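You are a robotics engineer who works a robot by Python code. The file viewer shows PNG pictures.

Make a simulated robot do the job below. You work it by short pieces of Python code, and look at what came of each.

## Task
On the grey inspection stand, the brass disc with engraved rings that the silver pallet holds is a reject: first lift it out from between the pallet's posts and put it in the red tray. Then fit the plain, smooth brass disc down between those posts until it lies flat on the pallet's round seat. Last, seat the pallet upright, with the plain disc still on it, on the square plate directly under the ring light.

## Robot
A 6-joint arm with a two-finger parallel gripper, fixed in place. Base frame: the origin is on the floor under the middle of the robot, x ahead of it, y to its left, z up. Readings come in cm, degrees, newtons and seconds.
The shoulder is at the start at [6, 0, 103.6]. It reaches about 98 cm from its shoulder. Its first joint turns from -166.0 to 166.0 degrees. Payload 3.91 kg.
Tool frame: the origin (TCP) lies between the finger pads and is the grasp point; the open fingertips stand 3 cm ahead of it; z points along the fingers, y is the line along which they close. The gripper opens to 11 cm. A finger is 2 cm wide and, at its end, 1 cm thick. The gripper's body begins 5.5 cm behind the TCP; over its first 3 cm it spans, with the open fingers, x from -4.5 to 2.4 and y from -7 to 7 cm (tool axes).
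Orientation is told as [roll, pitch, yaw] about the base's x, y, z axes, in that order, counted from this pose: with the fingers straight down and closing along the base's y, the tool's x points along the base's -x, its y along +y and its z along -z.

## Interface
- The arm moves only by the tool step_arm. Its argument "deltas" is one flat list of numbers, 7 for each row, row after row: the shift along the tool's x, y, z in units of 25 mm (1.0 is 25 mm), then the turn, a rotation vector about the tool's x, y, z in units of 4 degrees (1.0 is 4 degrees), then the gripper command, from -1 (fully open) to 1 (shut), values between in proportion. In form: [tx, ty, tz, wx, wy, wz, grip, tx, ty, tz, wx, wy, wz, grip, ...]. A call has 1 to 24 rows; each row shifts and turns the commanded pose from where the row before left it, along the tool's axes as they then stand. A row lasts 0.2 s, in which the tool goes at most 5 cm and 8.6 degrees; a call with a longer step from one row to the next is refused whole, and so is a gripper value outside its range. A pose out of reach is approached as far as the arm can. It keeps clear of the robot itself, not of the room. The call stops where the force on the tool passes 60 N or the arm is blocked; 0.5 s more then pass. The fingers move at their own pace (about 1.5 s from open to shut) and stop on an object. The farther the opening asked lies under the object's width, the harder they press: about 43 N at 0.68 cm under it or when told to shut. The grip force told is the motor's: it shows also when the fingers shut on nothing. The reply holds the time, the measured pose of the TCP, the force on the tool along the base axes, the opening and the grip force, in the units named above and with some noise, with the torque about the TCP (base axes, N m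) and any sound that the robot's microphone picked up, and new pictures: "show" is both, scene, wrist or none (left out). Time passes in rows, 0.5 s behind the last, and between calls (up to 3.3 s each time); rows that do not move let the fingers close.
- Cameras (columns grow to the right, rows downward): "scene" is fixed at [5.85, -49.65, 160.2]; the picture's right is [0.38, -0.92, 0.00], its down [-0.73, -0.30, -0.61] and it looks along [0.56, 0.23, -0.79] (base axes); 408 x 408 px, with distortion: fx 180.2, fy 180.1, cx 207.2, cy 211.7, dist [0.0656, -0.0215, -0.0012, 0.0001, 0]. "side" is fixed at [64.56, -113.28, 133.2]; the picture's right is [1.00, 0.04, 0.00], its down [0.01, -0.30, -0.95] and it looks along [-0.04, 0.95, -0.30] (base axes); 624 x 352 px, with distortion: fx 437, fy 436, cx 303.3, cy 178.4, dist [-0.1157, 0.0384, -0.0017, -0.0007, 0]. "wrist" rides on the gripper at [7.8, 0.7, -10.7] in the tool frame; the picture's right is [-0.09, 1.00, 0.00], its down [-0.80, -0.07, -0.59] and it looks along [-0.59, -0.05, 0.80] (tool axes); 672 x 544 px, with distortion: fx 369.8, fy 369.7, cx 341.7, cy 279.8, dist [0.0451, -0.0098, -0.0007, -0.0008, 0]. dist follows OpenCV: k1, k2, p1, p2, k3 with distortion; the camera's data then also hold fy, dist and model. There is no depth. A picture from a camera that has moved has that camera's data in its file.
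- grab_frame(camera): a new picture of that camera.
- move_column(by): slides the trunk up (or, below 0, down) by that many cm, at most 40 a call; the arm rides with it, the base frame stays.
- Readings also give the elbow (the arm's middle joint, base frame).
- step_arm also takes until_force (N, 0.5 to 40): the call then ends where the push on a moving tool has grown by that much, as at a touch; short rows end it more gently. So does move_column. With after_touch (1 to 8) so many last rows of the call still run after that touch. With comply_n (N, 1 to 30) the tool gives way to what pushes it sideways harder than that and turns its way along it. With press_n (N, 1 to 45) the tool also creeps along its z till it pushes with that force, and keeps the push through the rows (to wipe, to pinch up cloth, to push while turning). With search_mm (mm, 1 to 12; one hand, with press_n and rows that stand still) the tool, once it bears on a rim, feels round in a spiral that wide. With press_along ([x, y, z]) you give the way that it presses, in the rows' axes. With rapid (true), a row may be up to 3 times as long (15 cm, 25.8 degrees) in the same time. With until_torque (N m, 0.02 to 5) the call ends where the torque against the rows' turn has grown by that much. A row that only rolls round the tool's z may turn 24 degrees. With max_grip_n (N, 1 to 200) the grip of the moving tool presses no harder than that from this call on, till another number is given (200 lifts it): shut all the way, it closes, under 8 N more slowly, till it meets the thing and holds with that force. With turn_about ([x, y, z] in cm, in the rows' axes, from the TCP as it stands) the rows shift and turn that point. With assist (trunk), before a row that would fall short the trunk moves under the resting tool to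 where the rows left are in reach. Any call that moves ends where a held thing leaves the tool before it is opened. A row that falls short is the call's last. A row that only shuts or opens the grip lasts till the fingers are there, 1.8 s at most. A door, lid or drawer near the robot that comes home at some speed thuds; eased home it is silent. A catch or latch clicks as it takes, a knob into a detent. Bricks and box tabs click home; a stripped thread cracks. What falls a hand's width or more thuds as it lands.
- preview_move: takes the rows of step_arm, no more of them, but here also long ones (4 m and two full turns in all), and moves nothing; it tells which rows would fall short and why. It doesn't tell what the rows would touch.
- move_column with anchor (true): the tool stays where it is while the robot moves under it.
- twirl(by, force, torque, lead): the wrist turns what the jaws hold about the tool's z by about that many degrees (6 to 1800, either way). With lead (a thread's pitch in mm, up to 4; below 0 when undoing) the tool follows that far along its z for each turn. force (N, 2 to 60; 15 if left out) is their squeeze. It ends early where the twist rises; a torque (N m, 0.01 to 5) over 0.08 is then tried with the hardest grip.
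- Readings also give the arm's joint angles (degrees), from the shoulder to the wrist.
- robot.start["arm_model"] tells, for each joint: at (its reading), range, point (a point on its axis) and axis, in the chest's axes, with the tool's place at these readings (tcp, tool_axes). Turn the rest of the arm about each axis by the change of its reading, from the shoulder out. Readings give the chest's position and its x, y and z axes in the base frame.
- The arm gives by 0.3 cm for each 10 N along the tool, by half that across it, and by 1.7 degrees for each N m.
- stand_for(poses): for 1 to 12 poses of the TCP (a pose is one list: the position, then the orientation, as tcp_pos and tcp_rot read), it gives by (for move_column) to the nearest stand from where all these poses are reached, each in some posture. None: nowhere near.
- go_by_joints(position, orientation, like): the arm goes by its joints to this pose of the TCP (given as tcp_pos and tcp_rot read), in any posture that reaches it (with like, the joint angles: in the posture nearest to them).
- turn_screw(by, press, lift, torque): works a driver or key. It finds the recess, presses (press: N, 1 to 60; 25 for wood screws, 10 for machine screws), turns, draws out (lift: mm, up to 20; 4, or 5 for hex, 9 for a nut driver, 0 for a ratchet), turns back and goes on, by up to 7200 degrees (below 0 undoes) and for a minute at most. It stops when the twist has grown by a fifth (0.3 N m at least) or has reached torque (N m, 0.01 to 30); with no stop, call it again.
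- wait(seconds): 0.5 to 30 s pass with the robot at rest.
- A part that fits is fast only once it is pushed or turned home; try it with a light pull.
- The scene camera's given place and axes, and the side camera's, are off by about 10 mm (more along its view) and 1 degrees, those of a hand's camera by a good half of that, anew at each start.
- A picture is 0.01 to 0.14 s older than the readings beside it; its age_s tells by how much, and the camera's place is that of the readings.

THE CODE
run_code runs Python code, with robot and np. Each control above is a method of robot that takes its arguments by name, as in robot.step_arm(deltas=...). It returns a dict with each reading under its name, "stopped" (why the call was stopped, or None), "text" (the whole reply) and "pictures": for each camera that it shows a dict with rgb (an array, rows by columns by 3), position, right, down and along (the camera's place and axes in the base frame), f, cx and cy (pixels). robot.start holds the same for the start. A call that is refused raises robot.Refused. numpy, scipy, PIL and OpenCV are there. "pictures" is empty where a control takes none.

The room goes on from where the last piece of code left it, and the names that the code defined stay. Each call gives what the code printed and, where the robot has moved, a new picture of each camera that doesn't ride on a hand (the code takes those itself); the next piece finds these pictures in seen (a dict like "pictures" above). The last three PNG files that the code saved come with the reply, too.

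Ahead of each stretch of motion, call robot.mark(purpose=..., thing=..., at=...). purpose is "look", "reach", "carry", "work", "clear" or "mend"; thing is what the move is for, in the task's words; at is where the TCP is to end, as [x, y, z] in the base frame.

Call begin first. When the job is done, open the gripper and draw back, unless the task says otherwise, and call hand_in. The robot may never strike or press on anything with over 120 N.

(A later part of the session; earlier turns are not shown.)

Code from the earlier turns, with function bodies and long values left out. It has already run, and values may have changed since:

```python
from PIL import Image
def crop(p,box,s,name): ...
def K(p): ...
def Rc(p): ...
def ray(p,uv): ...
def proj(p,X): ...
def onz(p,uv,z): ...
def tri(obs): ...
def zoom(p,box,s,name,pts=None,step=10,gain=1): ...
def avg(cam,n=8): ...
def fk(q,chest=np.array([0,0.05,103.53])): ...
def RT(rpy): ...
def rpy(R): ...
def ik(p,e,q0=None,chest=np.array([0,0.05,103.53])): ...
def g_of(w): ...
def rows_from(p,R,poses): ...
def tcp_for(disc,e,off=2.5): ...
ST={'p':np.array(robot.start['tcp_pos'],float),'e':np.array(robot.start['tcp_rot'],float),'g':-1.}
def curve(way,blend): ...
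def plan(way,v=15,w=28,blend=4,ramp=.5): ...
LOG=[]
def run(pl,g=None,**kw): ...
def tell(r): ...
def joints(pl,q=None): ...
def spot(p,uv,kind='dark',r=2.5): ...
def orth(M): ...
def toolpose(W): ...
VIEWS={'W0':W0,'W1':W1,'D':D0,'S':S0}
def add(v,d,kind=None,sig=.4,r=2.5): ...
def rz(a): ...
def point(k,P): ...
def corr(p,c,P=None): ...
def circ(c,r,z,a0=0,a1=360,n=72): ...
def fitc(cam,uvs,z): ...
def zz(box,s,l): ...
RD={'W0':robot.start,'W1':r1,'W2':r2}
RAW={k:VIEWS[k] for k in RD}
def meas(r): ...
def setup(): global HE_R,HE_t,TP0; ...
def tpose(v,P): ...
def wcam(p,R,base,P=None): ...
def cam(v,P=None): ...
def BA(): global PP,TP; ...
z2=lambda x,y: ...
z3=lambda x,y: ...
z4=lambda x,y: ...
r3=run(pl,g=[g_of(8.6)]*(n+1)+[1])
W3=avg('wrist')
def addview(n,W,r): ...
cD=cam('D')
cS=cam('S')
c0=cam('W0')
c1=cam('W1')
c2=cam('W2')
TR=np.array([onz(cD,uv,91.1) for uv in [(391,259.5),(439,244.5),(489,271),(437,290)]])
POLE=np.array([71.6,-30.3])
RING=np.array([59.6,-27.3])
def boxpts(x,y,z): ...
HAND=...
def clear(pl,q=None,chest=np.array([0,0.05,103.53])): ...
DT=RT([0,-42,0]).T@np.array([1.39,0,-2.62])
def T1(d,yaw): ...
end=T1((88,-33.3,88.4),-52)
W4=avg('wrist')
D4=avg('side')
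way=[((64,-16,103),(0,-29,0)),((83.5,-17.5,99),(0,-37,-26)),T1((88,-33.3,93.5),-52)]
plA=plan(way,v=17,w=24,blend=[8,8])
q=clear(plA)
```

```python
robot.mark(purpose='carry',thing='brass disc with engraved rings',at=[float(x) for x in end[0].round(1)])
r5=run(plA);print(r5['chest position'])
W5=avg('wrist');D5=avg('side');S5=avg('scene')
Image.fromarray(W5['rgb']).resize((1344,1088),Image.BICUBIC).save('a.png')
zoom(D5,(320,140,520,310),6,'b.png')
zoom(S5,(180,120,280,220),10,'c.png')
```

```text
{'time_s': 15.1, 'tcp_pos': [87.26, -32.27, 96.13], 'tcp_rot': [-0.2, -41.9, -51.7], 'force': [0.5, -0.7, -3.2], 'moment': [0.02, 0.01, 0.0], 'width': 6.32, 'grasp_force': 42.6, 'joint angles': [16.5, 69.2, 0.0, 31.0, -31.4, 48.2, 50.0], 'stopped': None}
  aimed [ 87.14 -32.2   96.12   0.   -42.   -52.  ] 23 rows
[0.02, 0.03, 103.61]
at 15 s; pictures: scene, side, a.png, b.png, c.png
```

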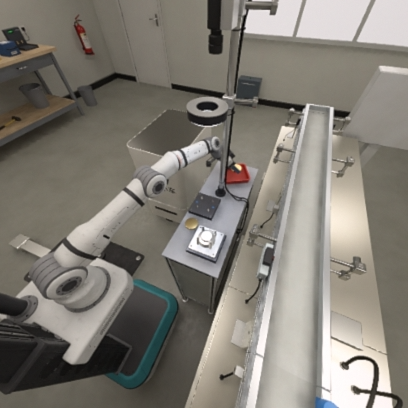

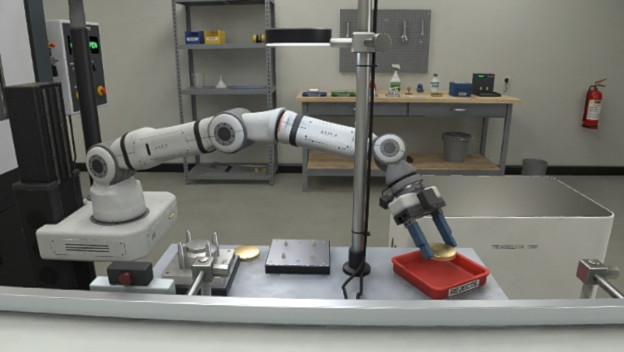

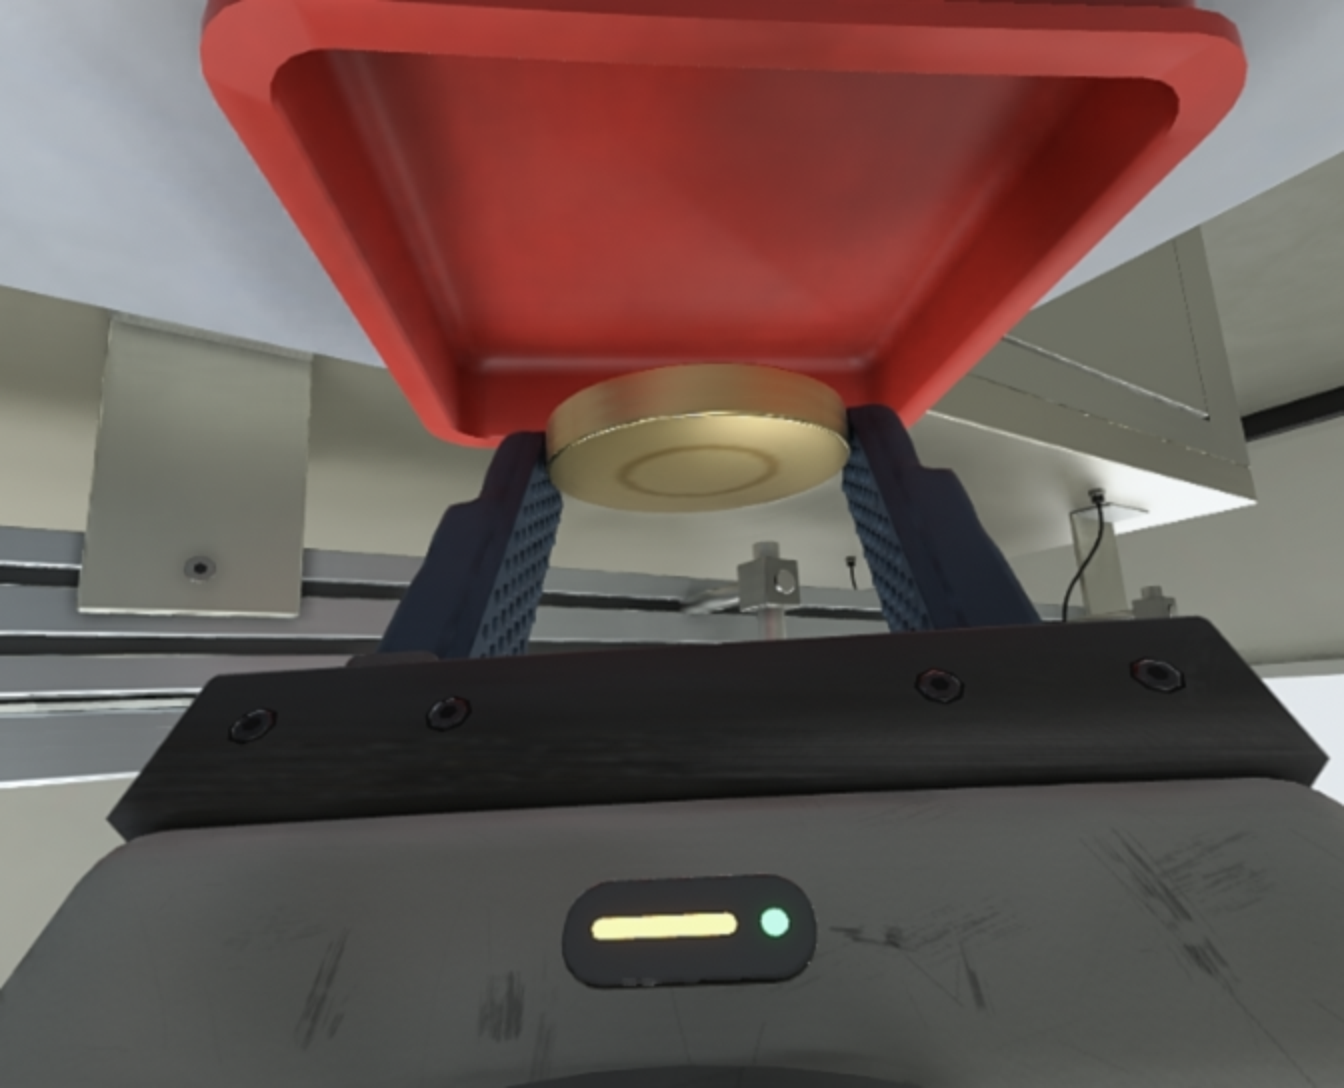

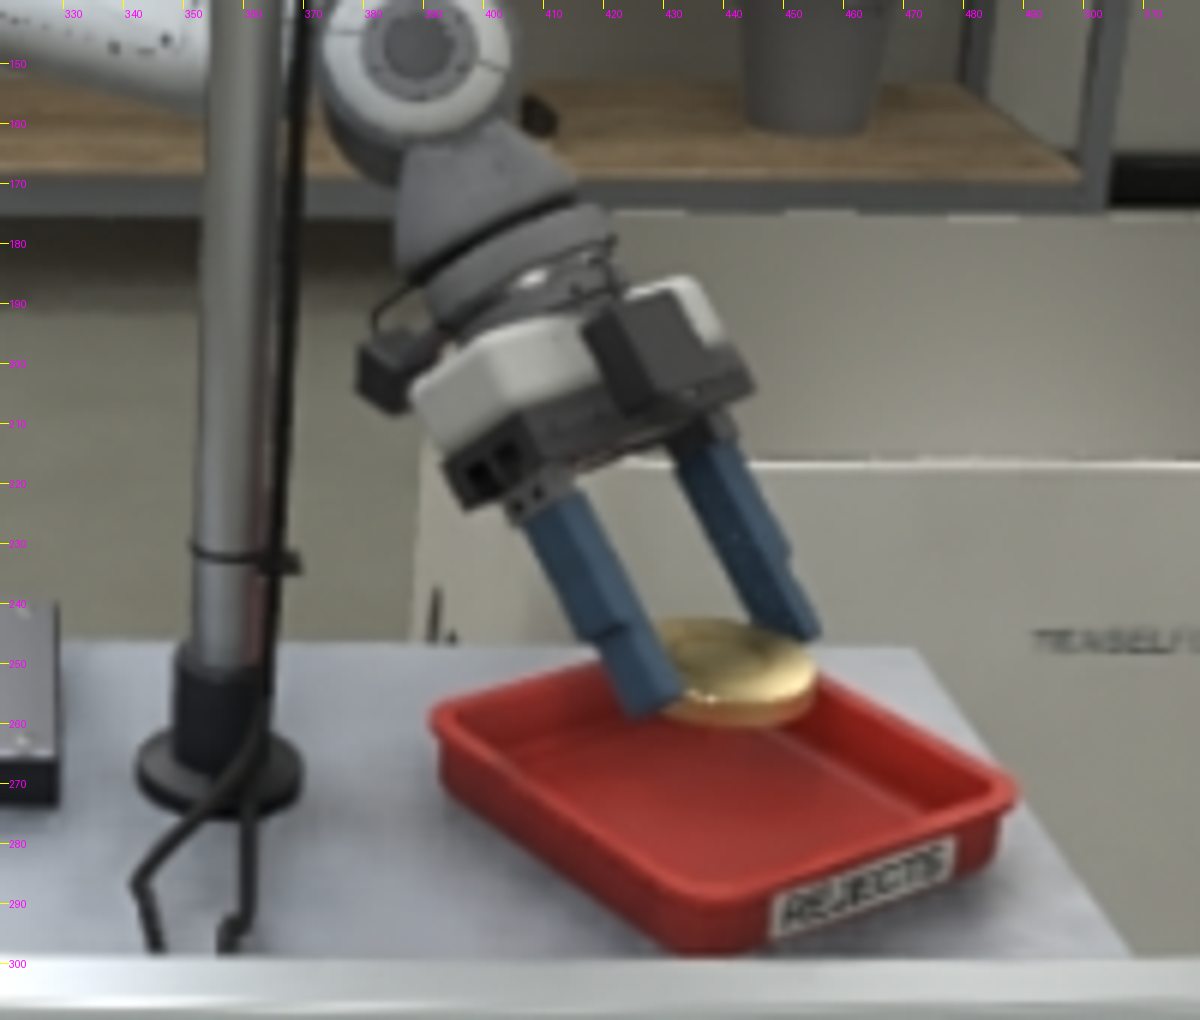

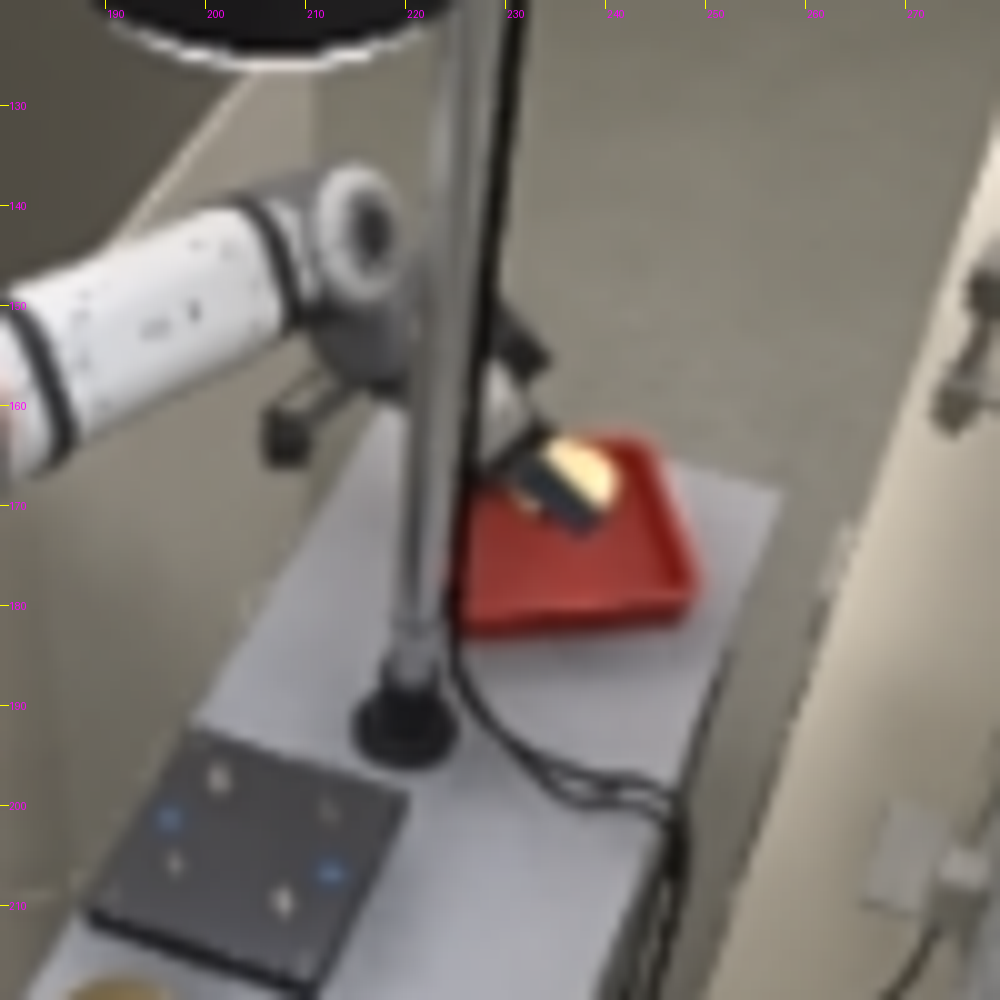

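```python
c5=wcam(*meas(r5),W5)
print([onz(c5,np.array(uv)/2,91.1).round(1) for uv in [(280,65),(1170,85),(462,432),(700,68)]])
robot.mark(purpose='carry',thing='brass disc with engraved rings',at=[87.0,-32.2,91.2])
zs=np.r_[np.arange(95.7,92,-.5),np.arange(91.9,90.6,-.2)]
pl=np.array([[87.14-.2*min(1,i/6),-32.2,z,0,-42,-52] for i,z in enumerate(zs)])
r6=run(pl,until_force=3.5)
W6=avg('wrist',4);D6=avg('side',4)
Image.fromarray(W6['rgb']).save('a.png')
zoom(D6,(320,140,520,310),6,'b.png')
```

```text
[array([ 79.8, -30.6,  91.1]), array([ 90.3, -24.7,  91.1]), array([ 85.6, -41.4,  91.1]), array([ 84.4, -27.8,  91.1])]
{'time_s': 18.5, 'tcp_pos': [86.95, -32.24, 91.31], 'tcp_rot': [-0.2, -41.9, -51.8], 'force': [0.1, -0.2, -0.5], 'moment': [0.07, -0.03, 0.0], 'width': 6.32, 'grasp_force': 42.4, 'joint angles': [16.5, 70.6, 0.0, 35.6, -34.7, 43.0, 54.6], 'stopped': "stopped in row 15: the force on the tool changed by as much as was asked; the commanded pose now lies on the row's line, as far along as the tool got"}
  aimed [ 86.94 -32.2   90.7    0.   -42.   -52.  ] 15 rows
at 19 s; pictures: scene, side, a.png, b.png
```

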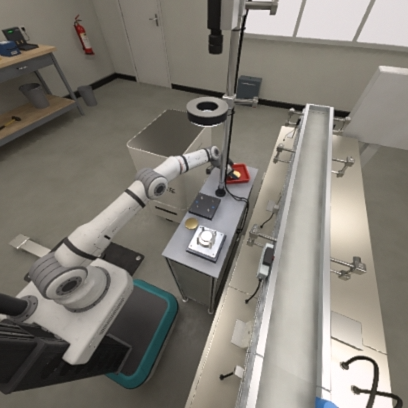

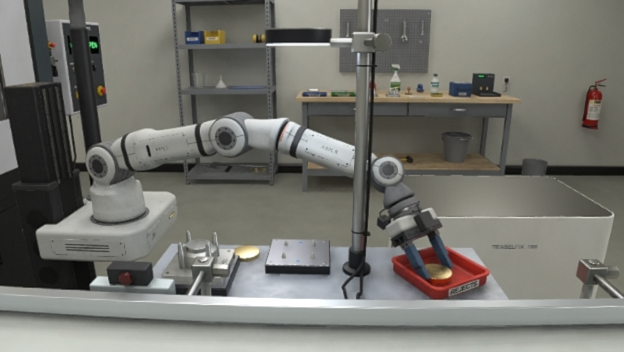

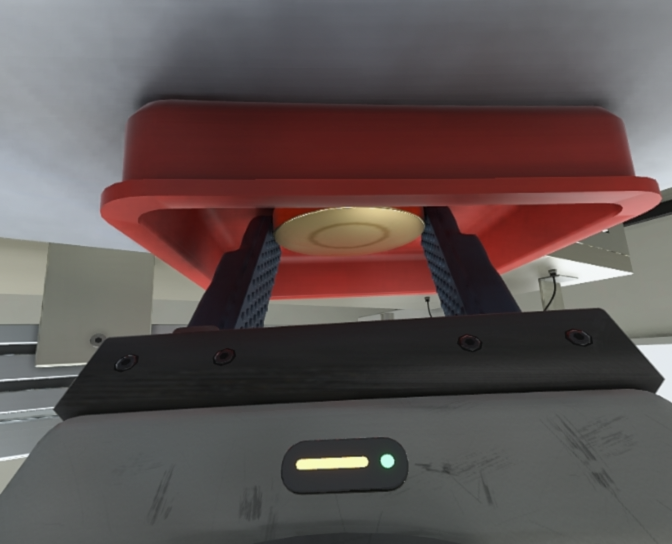

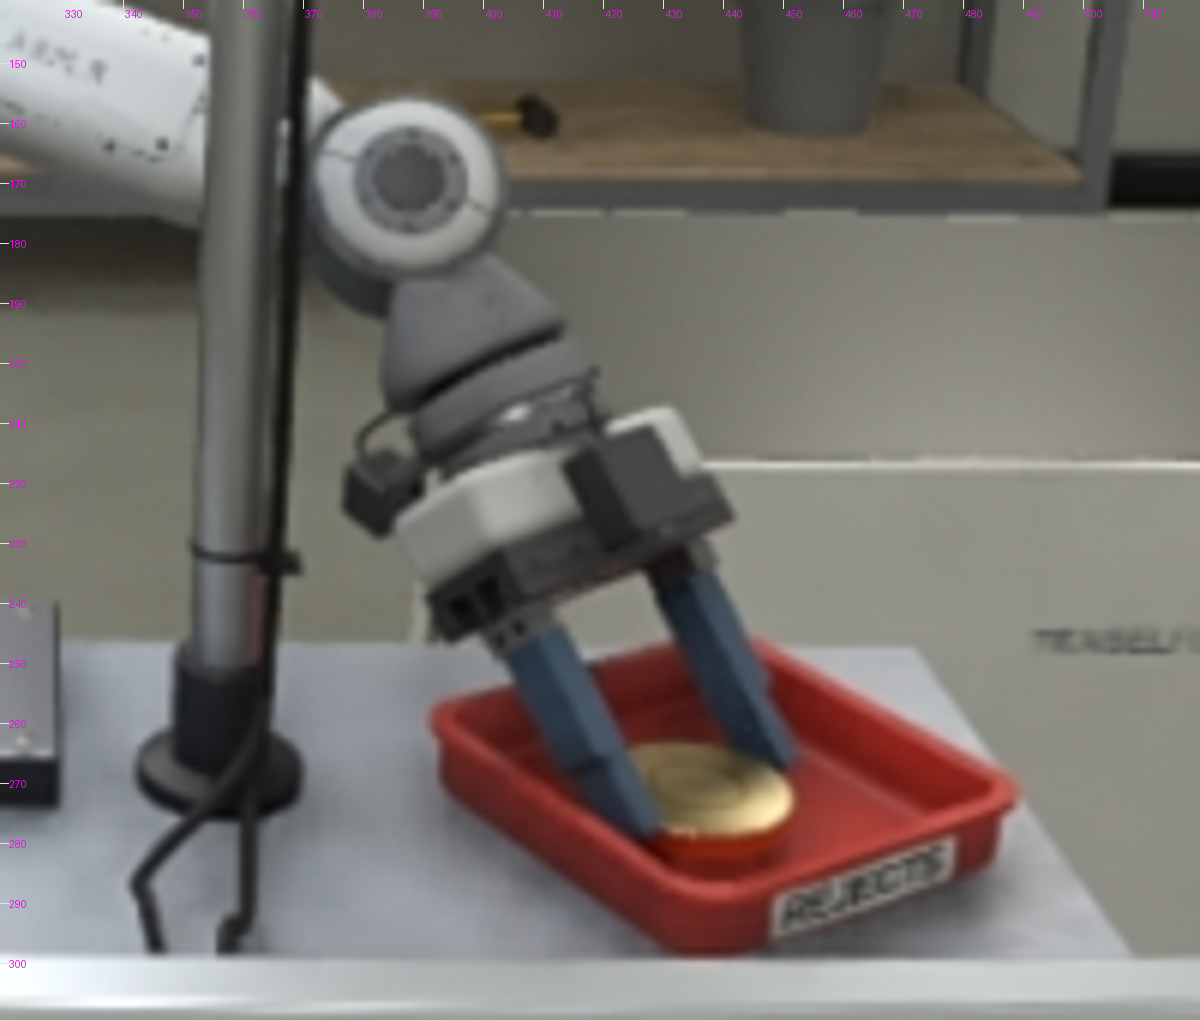

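```python
ST['p']=np.array([86.94,-32.2,91.3]);ST['e']=np.array([0,-42,-52.])
robot.mark(purpose='clear',thing='brass disc with engraved rings',at=[86.7,-31.9,96.3])
p0=np.r_[ST['p'],ST['e']]
pl=np.r_[[p0],plan([((86.7,-31.9,96.3),(0,-42,-52))],v=8)]
r7=run(pl,g=g_of(7.4))
W7=avg('wrist',4);D7=avg('side',4)
Image.fromarray(W7['rgb']).save('a.png')
zoom(D7,(320,140,520,310),6,'b.png')
way=[((83.5,-17.5,99),(0,-37,-26)),((66,-16.5,101),(0,-24,0)),((55.5,-21,101),(0,-11,16))]
plB=plan(way,v=17,w=28,blend=[8,6]);print(len(plB));q=clear(plB)
```

```text
{'time_s': 20.8, 'tcp_pos': [86.67, -31.84, 96.45], 'tcp_rot': [-0.1, -41.9, -51.7], 'force': [0.0, -0.3, 1.0], 'moment': [0.03, -0.01, 0.02], 'width': 7.39, 'grasp_force': 0.0, 'joint angles': [16.3, 66.9, 0.0, 35.4, -32.5, 46.5, 51.7], 'stopped': None}
  aimed [ 86.7 -31.9  96.3   0.  -42.  -52. ] 7 rows
17
[ 86.6 -31.3  96.4   0.  -41.8 -51. ] [ 16.  66.   0.  37. -32.  45.  52.] 0.0 hand-pole 2.7 arm-pole 4.5 ring 11.8
[ 86.2 -29.6  96.7   0.  -41.2 -47.9] [ 15.  62.   0.  44. -32.  42.  50.] 0.0 hand-pole 2.8 arm-pole 4.8 ring 10.8
[ 85.6 -26.9  97.2   0.  -40.3 -43. ] [ 14.  58.   0.  51. -30.  38.  47.] 0.0 hand-pole 3.5 arm-pole 5.5 ring 9.9
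[ 84.9 -24.1  97.8   0.  -39.3 -37.9] [ 13.  55.   0.  57. -27.  35.  43.] 0.0 hand-pole 4.6 arm-pole 6.6 ring 9.6
[ 84.  -21.6  98.3   0.  -38.1 -32.8] [ 12.  51.   0.  62. -24.  32.  37.] 0.0 hand-pole 5.5 arm-pole 7.5 ring 9.4
[ 82.4 -19.7  98.8   0.  -36.6 -27.7] [ 12.  48.   0.  68. -19.  30.  29.] 0.0 hand-pole 6.0 arm-pole 8.0 ring 9.1
[ 80.4 -18.2  99.2   0.  -34.9 -22.8] [ 12.  44.   0.  73. -13.  29.  20.] 0.0 hand-pole 6.0 arm-pole 8.2 ring 8.7
[ 77.9 -17.4  99.6   0.  -32.9 -18. ] [13. 40.  0. 79. -6. 28. 10.] 0.0 hand-pole 5.8 arm-pole 8.2 ring 8.2
[ 74.9 -17.  100.    0.  -30.6 -13.2] [14. 37.  0. 84.  1. 28. -1.] 0.0 hand-pole 5.2 arm-pole 8.1 ring 7.6
[ 71.8 -16.8 100.3   0.  -28.3  -8.6] [ 15.  33.   0.  89.   7.  30. -12.] 0.0 hand-pole 4.9 arm-pole 8.4 ring 7.1
[ 68.7 -16.9 100.6   0.  -25.8  -4. ] [ 17.  30.   0.  93.  11.  32. -21.] 0.0 hand-pole 5.1 arm-pole 9.0 ring 6.8
[ 65.7 -17.2 100.9   0.  -23.    0.5] [ 19.  27.   0.  97.  13.  35. -28.] 0.0 hand-pole 5.7 arm-pole 9.8 ring 6.4
[ 62.9 -18.  101.    0.  -20.    4.8] [ 20.  25.   0.  99.  14.  38. -35.] 0.0 hand-pole 6.5 arm-pole 10.6 ring 6.1
[ 60.2 -19.  101.    0.  -16.8   8.9] [ 22.  24.   0. 101.  13.  42. -40.] 0.0 hand-pole 7.5 arm-pole 11.4 ring 5.8
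[ 57.6 -20.1 101.    0.  -13.6  12.7] [ 24.  23.   0. 102.  12.  45. -45.] 0.0 hand-pole 8.8 arm-pole 12.4 ring 5.7
[ 56.  -20.8 101.    0.  -11.7  15.2] [ 25.  22.   0. 103.  10.  47. -47.] 0.0 hand-pole 9.7 arm-pole 13.2 ring 5.8
[ 55.5 -21.  101.    0.  -11.   16. ] [ 26.  22.   0. 103.  10.  47. -48.] 0.0 hand-pole 10.0 arm-pole 13.5 ring 5.9
at 21 s; pictures: scene, side, a.png, b.png
```

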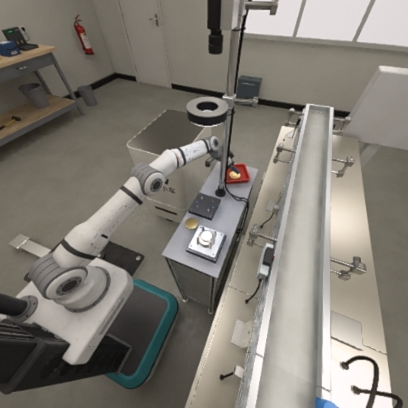

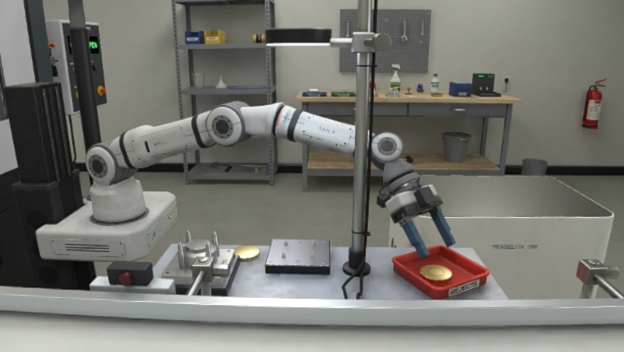

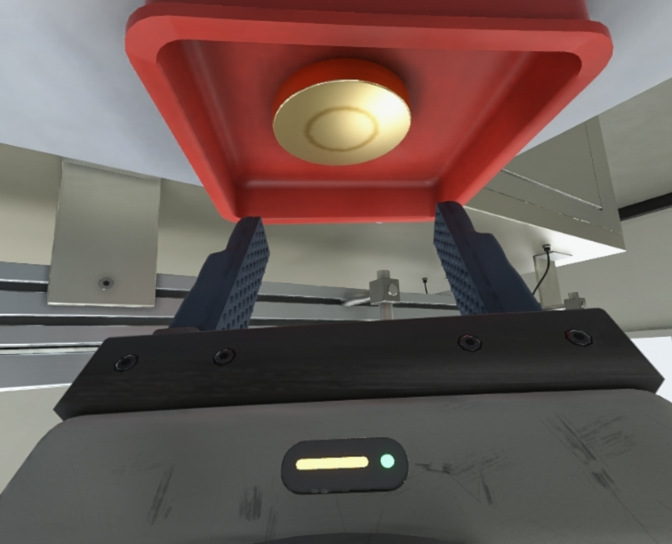

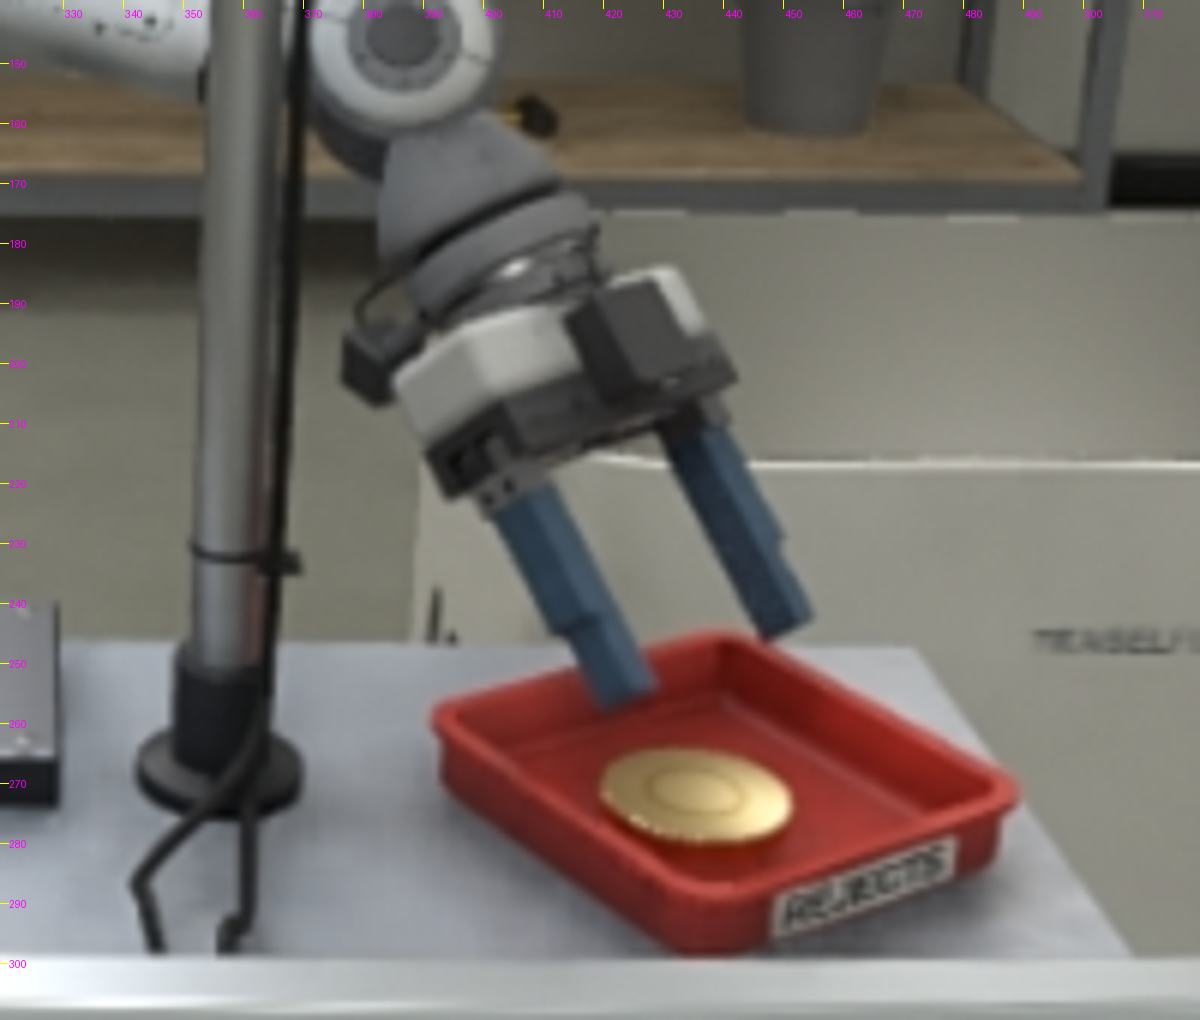

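```python
robot.mark(purpose='reach',thing='plain, smooth brass disc',at=[47.0,-24.3,91.3])
r8=run(plB,g=[g_of(7.4)]*11+[g_of(8.0)]*(len(plB)-11))
W8=avg('wrist');D8=avg('side');addview('W8',W8,r8)
c8=wcam(*meas(r8),W8)
ks=['s--','s-+','s+-','s++','b-','b+','n--','n-+','n+-','n++']
pr=proj(c8,[point(k,PP) for k in ks]);print(dict(zip(ks,pr.round(1).tolist())))
zoom(W8,(60,0,500,330),3,'a.png',pts=pr,step=20)
```

```text
{'time_s': 24.6, 'tcp_pos': [55.57, -21.07, 100.97], 'tcp_rot': [-0.2, -11.2, 16.2], 'force': [0.4, 0.0, -0.2], 'moment': [-0.04, -0.04, 0.01], 'width': 8.01, 'grasp_force': 0.1, 'joint angles': [25.9, 21.7, 0.0, 103.5, 10.1, 46.7, -48.5], 'stopped': None}
  aimed [ 55.5 -21.  101.    0.  -11.   16. ] 17 rows
{'s--': [145.0, 55.6], 's-+': [355.7, 101.0], 's+-': [176.2, 229.6], 's++': [323.3, 250.4], 'b-': [178.1, 161.1], 'b+': [324.6, 186.3], 'n--': [191.4, 126.5], 'n-+': [307.9, 148.5], 'n+-': [201.4, 218.6], 'n++': [296.4, 232.7]}
at 25 s; pictures: scene, side, a.png
```

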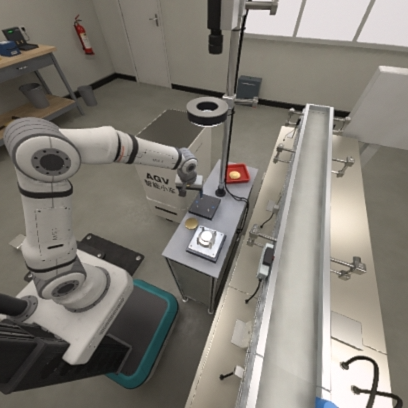

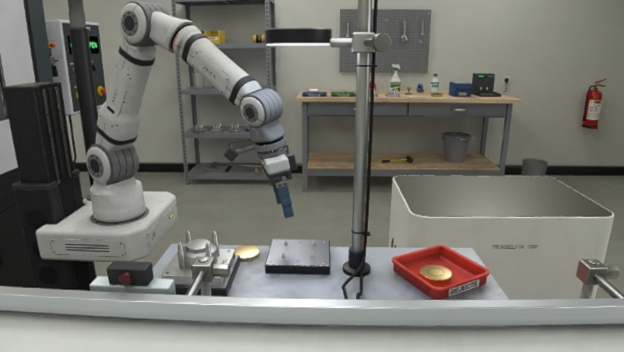

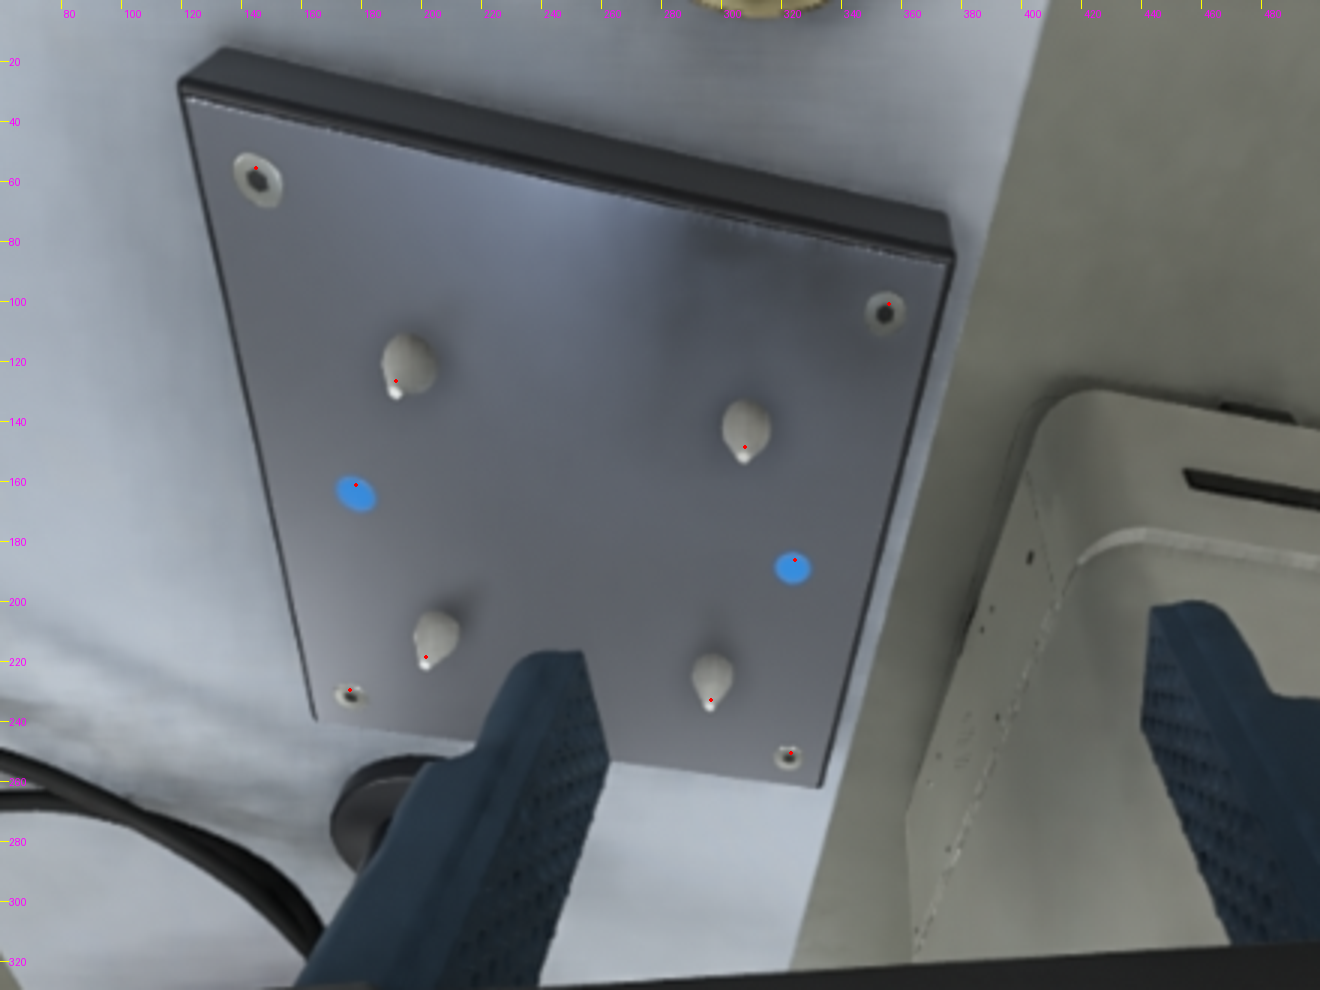

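```python
z8=lambda x,y:zz((60,0),3,[(x,y)])[0]
add('W8',{'s--':z8(257,181),'s-+':z8(885,313)},'dark',.3,5.5)
add('W8',{'s+-':z8(350,697),'s++':z8(789,757)},'dark',.3,3.5)
add('W8',{'b-':z8(356,494),'b+':z8(793,568)},'blue',.25,9)
add('W8',{'n--':z8(395,393),'n-+':z8(743,457),'n+-':z8(425,664),'n++':z8(709,706)},'bright',.4,3)
BA()
robot.mark(purpose='reach',thing='plain, smooth brass disc',at=[47.0,-24.3,91.3])
r9=run(plan([((47.05,-24.3,97),(0,0,30))],v=12,w=25))
W9=avg('wrist');D9=avg('side');addview('W9',W9,r9)
c9=wcam(*meas(r9),W9)
ks=['s--','s-+','s+-','s++','b-','b+','n--','n-+','n+-','n++','h++','p++']
pr=proj(c9,[point(k,PP) for k in ks]);print(dict(zip(ks,pr.round(1).tolist())))
zoom(W9,(60,0,500,330),3,'a.png',pts=np.r_[pr,proj(c9,circ((47.05,-24.3),3.16,89.02,n=37))],step=20)
zoom(D9,(160,170,320,290),7,'b.png')
```

```text
px=39.83±0.06 py=-35.26±0.04 pa=-0.01±0.15 hx=5.00±0.02 hy=4.99±0.02 hz=91.98±0.08 qx=2.75±0.01 qy=2.74±0.01 qz=97.39±0.08 tx=59.38±0.07 ty=-26.18±0.05 ta=0.01±0.15 sx=5.58±0.02 sy=5.29±0.02 tz=90.12±0.08 sdz=0.03±0.02 by=4.49±0.01 nx=3.09±0.02 ny=3.09±0.01 nz=1.33±0.02 fz=3.04±0.09 fw=0.96±0.02 fo=0.09±0.03 w0=-0.20±0.04 w1=0.50±0.07 w2=-0.86±0.10 w3=0.13±0.10 w4=-0.27±0.12 w5=-0.30±0.09 d0=-0.15±0.46 d1=0.11±0.41 d2=0.56±0.26 d3=0.51±0.24 d4=-0.18±0.28 d5=0.20±0.16 s0=0.14±0.48 s1=-0.16±0.54 s2=-1.32±0.35 s3=-0.12±0.37 s4=-0.05±0.34 s5=0.16±0.27
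rms 0.4156427251324984
W0 [0.01, 0.0, -0.0, 0.01, -0.04, 0.02] [ 47.27 -13.51 126.45] [-0.01 -0.02  0.02]
W1 [0.04, -0.01, 0.04, 0.01, 0.02, -0.02] [ 37.5  -31.17 110.95] [ -0.11 -11.99   0.36]
W2 [0.01, 0.05, -0.0, -0.05, 0.05, -0.02] [ 36.55 -35.25 103.28] [ 2.000e-02 -4.211e+01  3.500e-01]
W3 [-0.0, -0.04, -0.03, -0.01, -0.05, 0.05] [ 38.42 -35.27  98.61] [  0.25 -42.07  -0.2 ]
W8 [-0.06, -0.0, -0.0, -0.0, 0.04, -0.06] [ 55.46 -21.06 100.98] [ -0.18 -11.17  16.16]
{'time_s': 26.5, 'tcp_pos': [46.98, -24.36, 97.02], 'tcp_rot': [0.0, 0.1, 30.2], 'force': [0.9, -0.8, -1.0], 'moment': [0.02, 0.03, 0.04], 'width': 8.01, 'grasp_force': 0.0, 'joint angles': [30.7, 20.9, 0.0, 111.3, 0.0, 47.7, -60.9], 'stopped': None}
  aimed [ 47.05 -24.3   97.     0.     0.    30.  ] 7 rows
{'s--': [186.2, 243.5], 's-+': [350.9, 304.0], 's+-': [155.0, 361.6], 's++': [290.5, 399.3], 'b-': [181.5, 313.3], 'b+': [307.4, 353.1], 'n--': [207.6, 300.6], 'n-+': [303.6, 332.4], 'n+-': [186.3, 363.2], 'n++': [272.2, 387.5], 'h++': [243.2, 108.0], 'p++': [131.2, 22.9]}
at 26 s; pictures: scene, side, a.png, b.png
```

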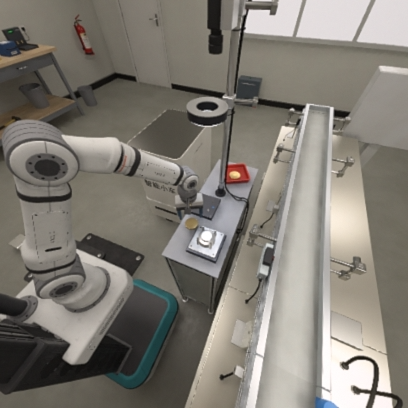

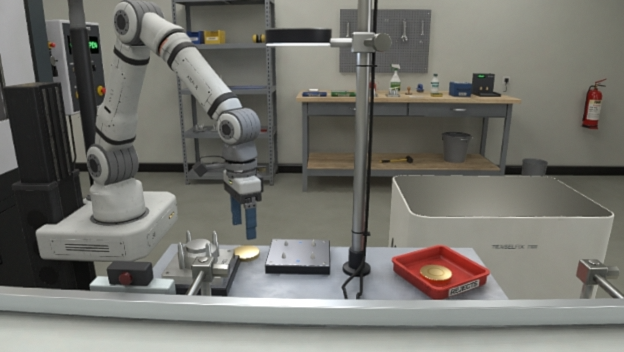

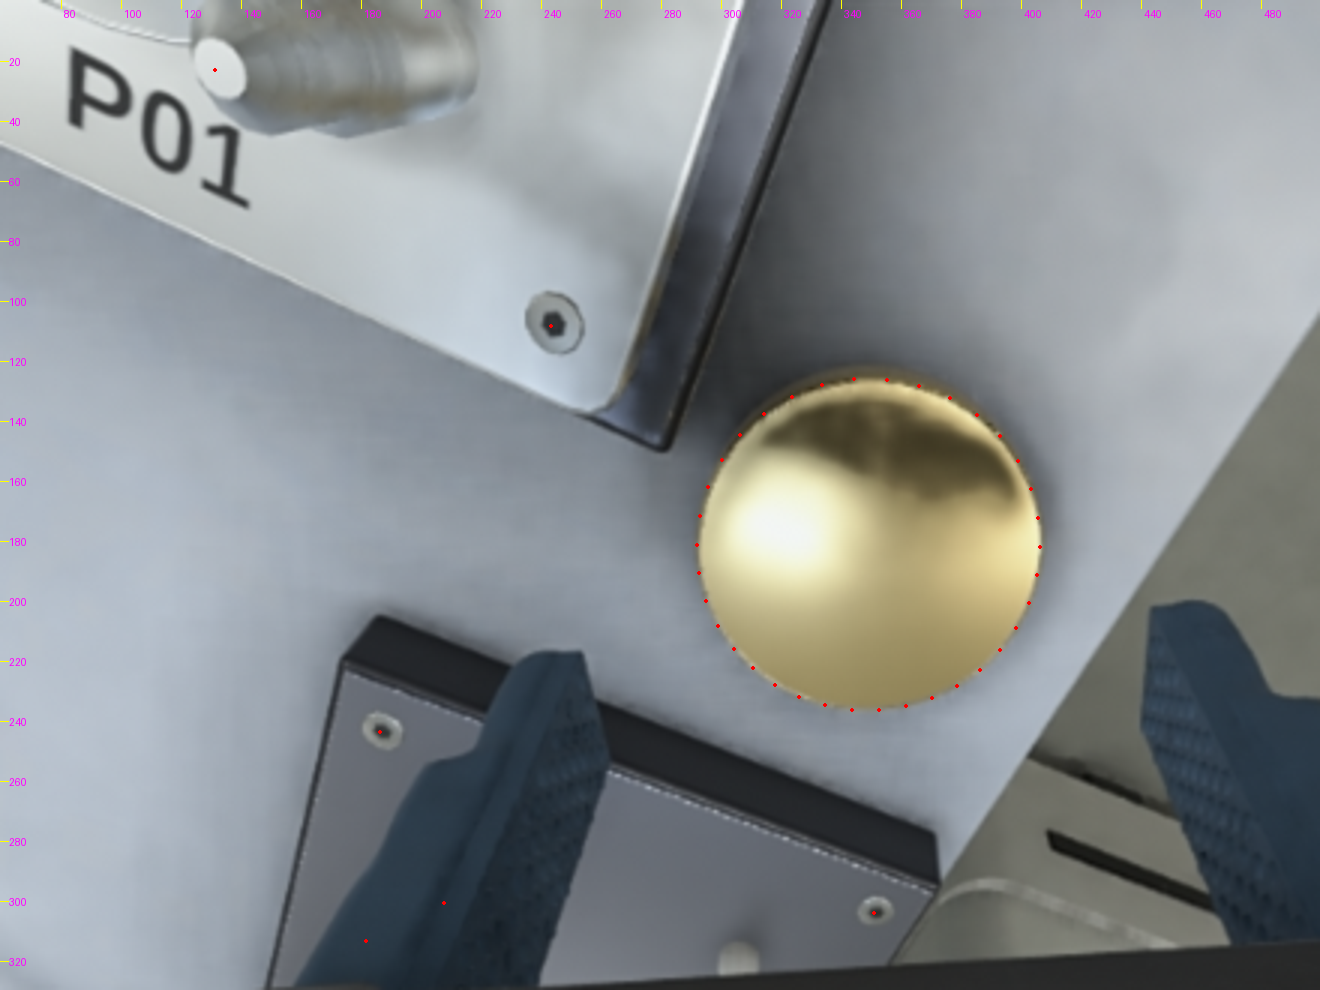

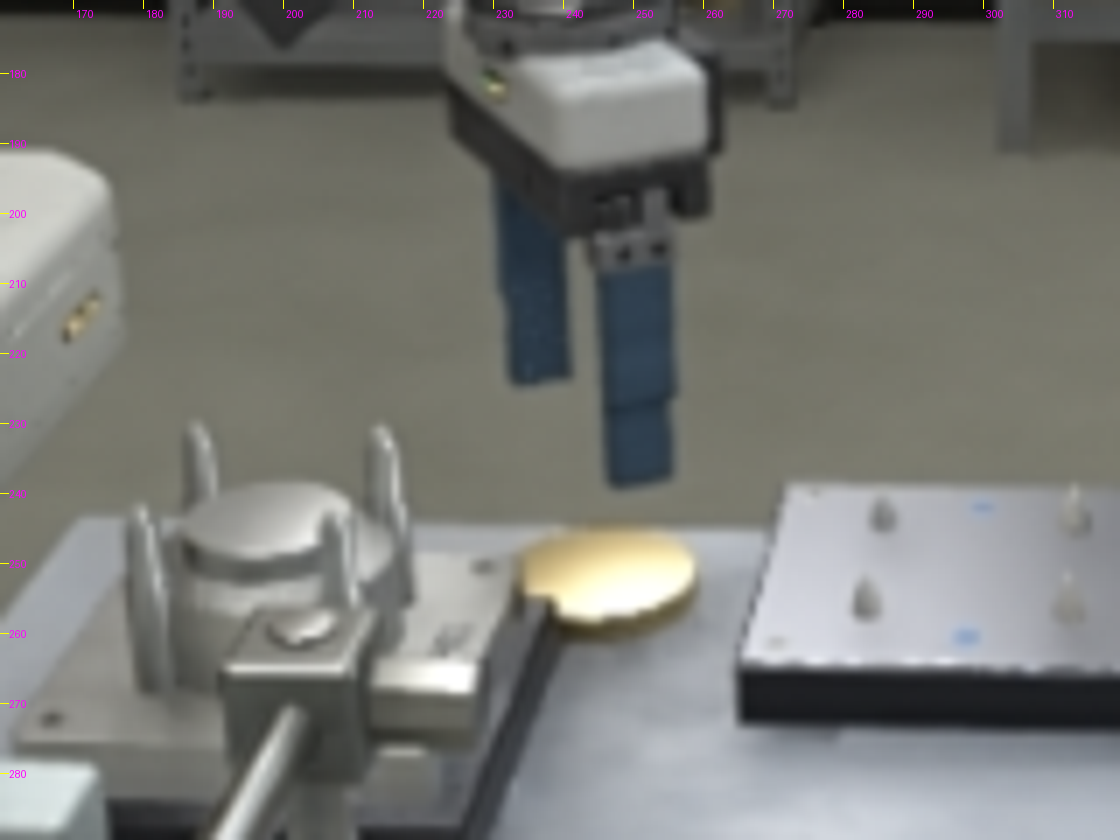

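```python
add('W9',{'h++':z8(553,324)},'dark',.3,6);add('W9',{'s--':z8(383,731),'s-+':z8(875,912)},'dark',.3,4);add('W9',{'p++':z8(220,67)},None,.5)
robot.mark(purpose='reach',thing='plain, smooth brass disc',at=[47.05,-24.3,91.27])
pl=plan([((47.06,-24.27,91.27),(0,0,30))],v=6)
n=len(pl);pl=np.r_[pl,pl[-1:],pl[-1:]]
r10=run(pl,g=[g_of(8.0)]*(n+1)+[1])
W10=avg('wrist');D10=avg('side')
zoom(W10,(60,0,500,330),3,'a.png',step=20)
zoom(D10,(160,170,320,290),7,'b.png')
```

```text
{'time_s': 29.5, 'tcp_pos': [47.08, -24.32, 91.4], 'tcp_rot': [0.0, 0.1, 30.2], 'force': [-0.5, 0.1, 1.0], 'moment': [0.0, -0.03, 0.0], 'width': 6.29, 'grasp_force': 42.8, 'joint angles': [30.7, 26.4, 0.0, 113.8, 0.0, 39.9, -60.8], 'stopped': None}
  aimed [ 47.06 -24.27  91.27   0.     0.    30.  ] 10 rows
at 30 s; pictures: scene, side, a.png, b.png
```

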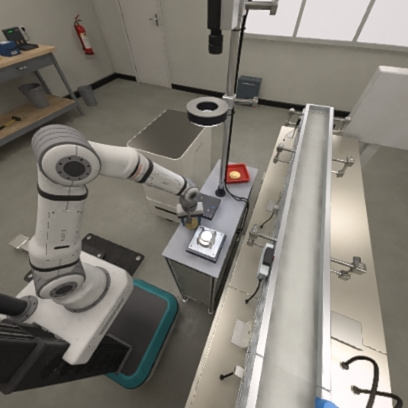

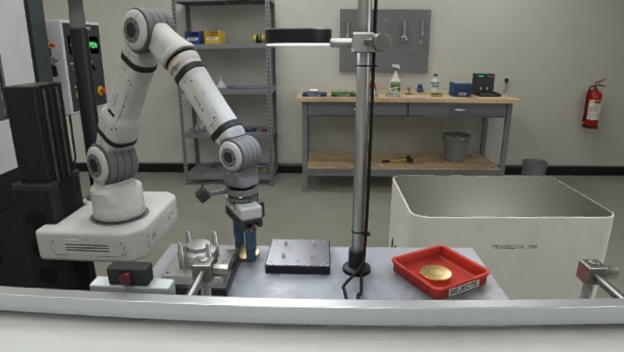

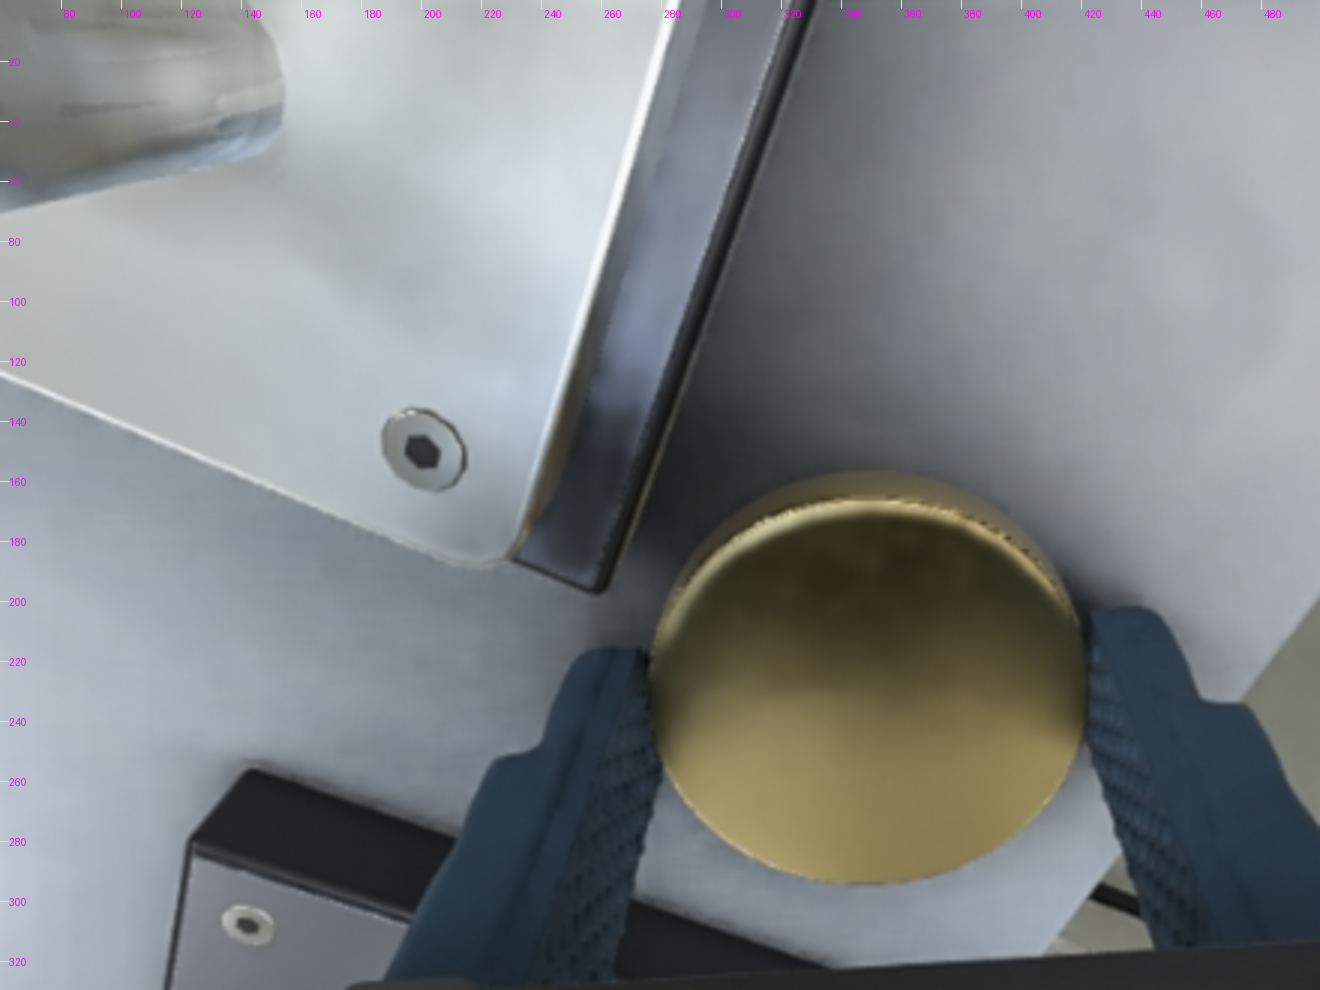

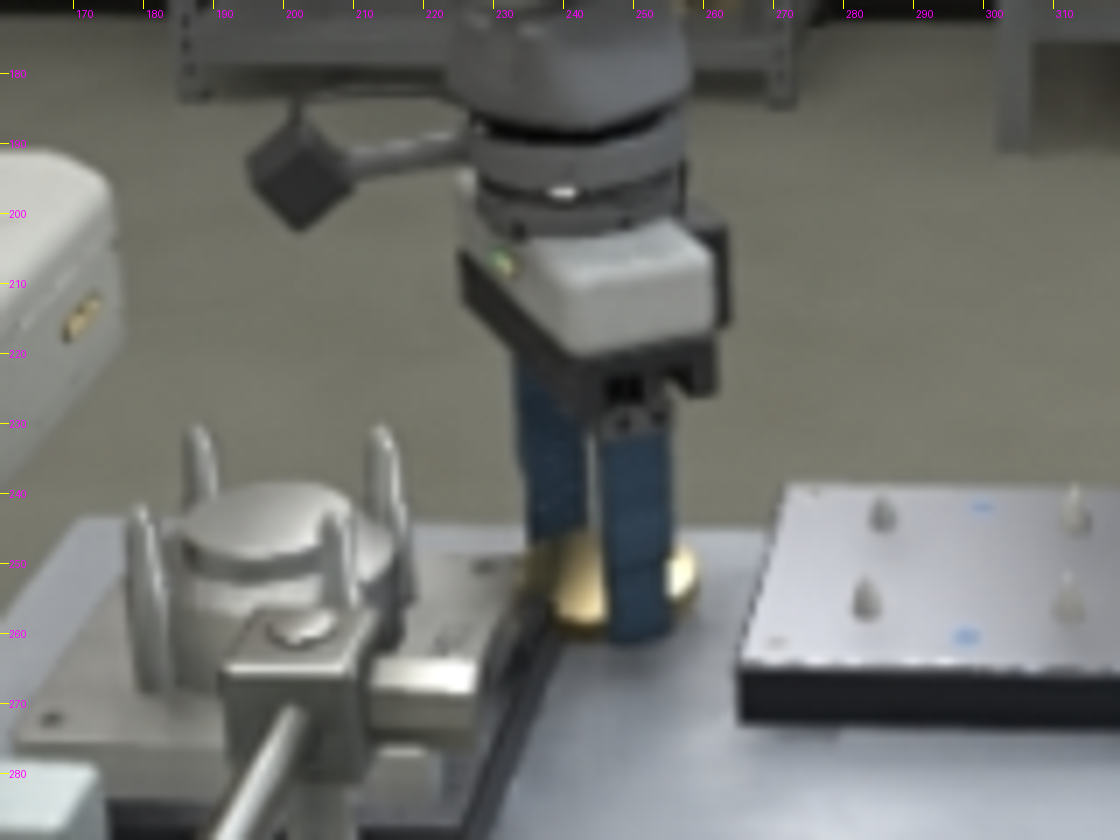

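```python
addview('W10',W10,r10)
add('W10',{'h++':z8(422,452)},'dark',.3,9);add('W10',{'s--':z8(247,925)},'dark',.3,5)
robot.mark(purpose='carry',thing='plain, smooth brass disc',at=[39.83,-35.25,99.2])
r11=run(plan([((47.06,-24.27,103.3),(0,0,27)),((39.83,-35.2,103.3),(0,0,0)),((39.83,-35.2,101.6),(0,0,-0.1))],v=12,w=28,blend=[4,1.5]))
W11=avg('wrist');D11=avg('side');addview('W11',W11,r11)
c11=wcam(*meas(r11),W11)
ks=['h--','h-+','h+-','h++','p--','p-+','p+-','p++']
pr=proj(c11,[point(k,PP) for k in ks]);print(dict(zip(ks,pr.round(1).tolist())))
zoom(W11,(200,30,500,330),4,'a.png',pts=pr,step=20)
zoom(D11,(140,190,260,290),9,'b.png')
```

```text
{'time_s': 31.4, 'tcp_pos': [45.71, -26.25, 102.98], 'tcp_rot': [-0.2, -0.2, 22.5], 'force': [0.0, 0.5, 0.2], 'moment': [-0.01, 0.02, 0.0], 'width': 1.94, 'grasp_force': 0.1, 'joint angles': [33.6, 16.1, 0.0, 107.9, 0.1, 55.7, -56.2], 'stopped': 'stopped in row 7: the held thing left the tool; the commanded pose is now the measured one'}
  aimed [ 3.983e+01 -3.520e+01  1.016e+02  0.000e+00  0.000e+00 -1.000e-01] 13 rows
{'h--': [77.5, -231.9], 'h-+': [337.6, -110.5], 'h+-': [100.3, 68.0], 'h++': [287.3, 131.0], 'p--': [65.0, -164.3], 'p-+': [249.1, -83.2], 'p+-': [85.1, 44.9], 'p++': [229.7, 95.3]}
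at 32 s; pictures: scene, side, a.png, b.png
```

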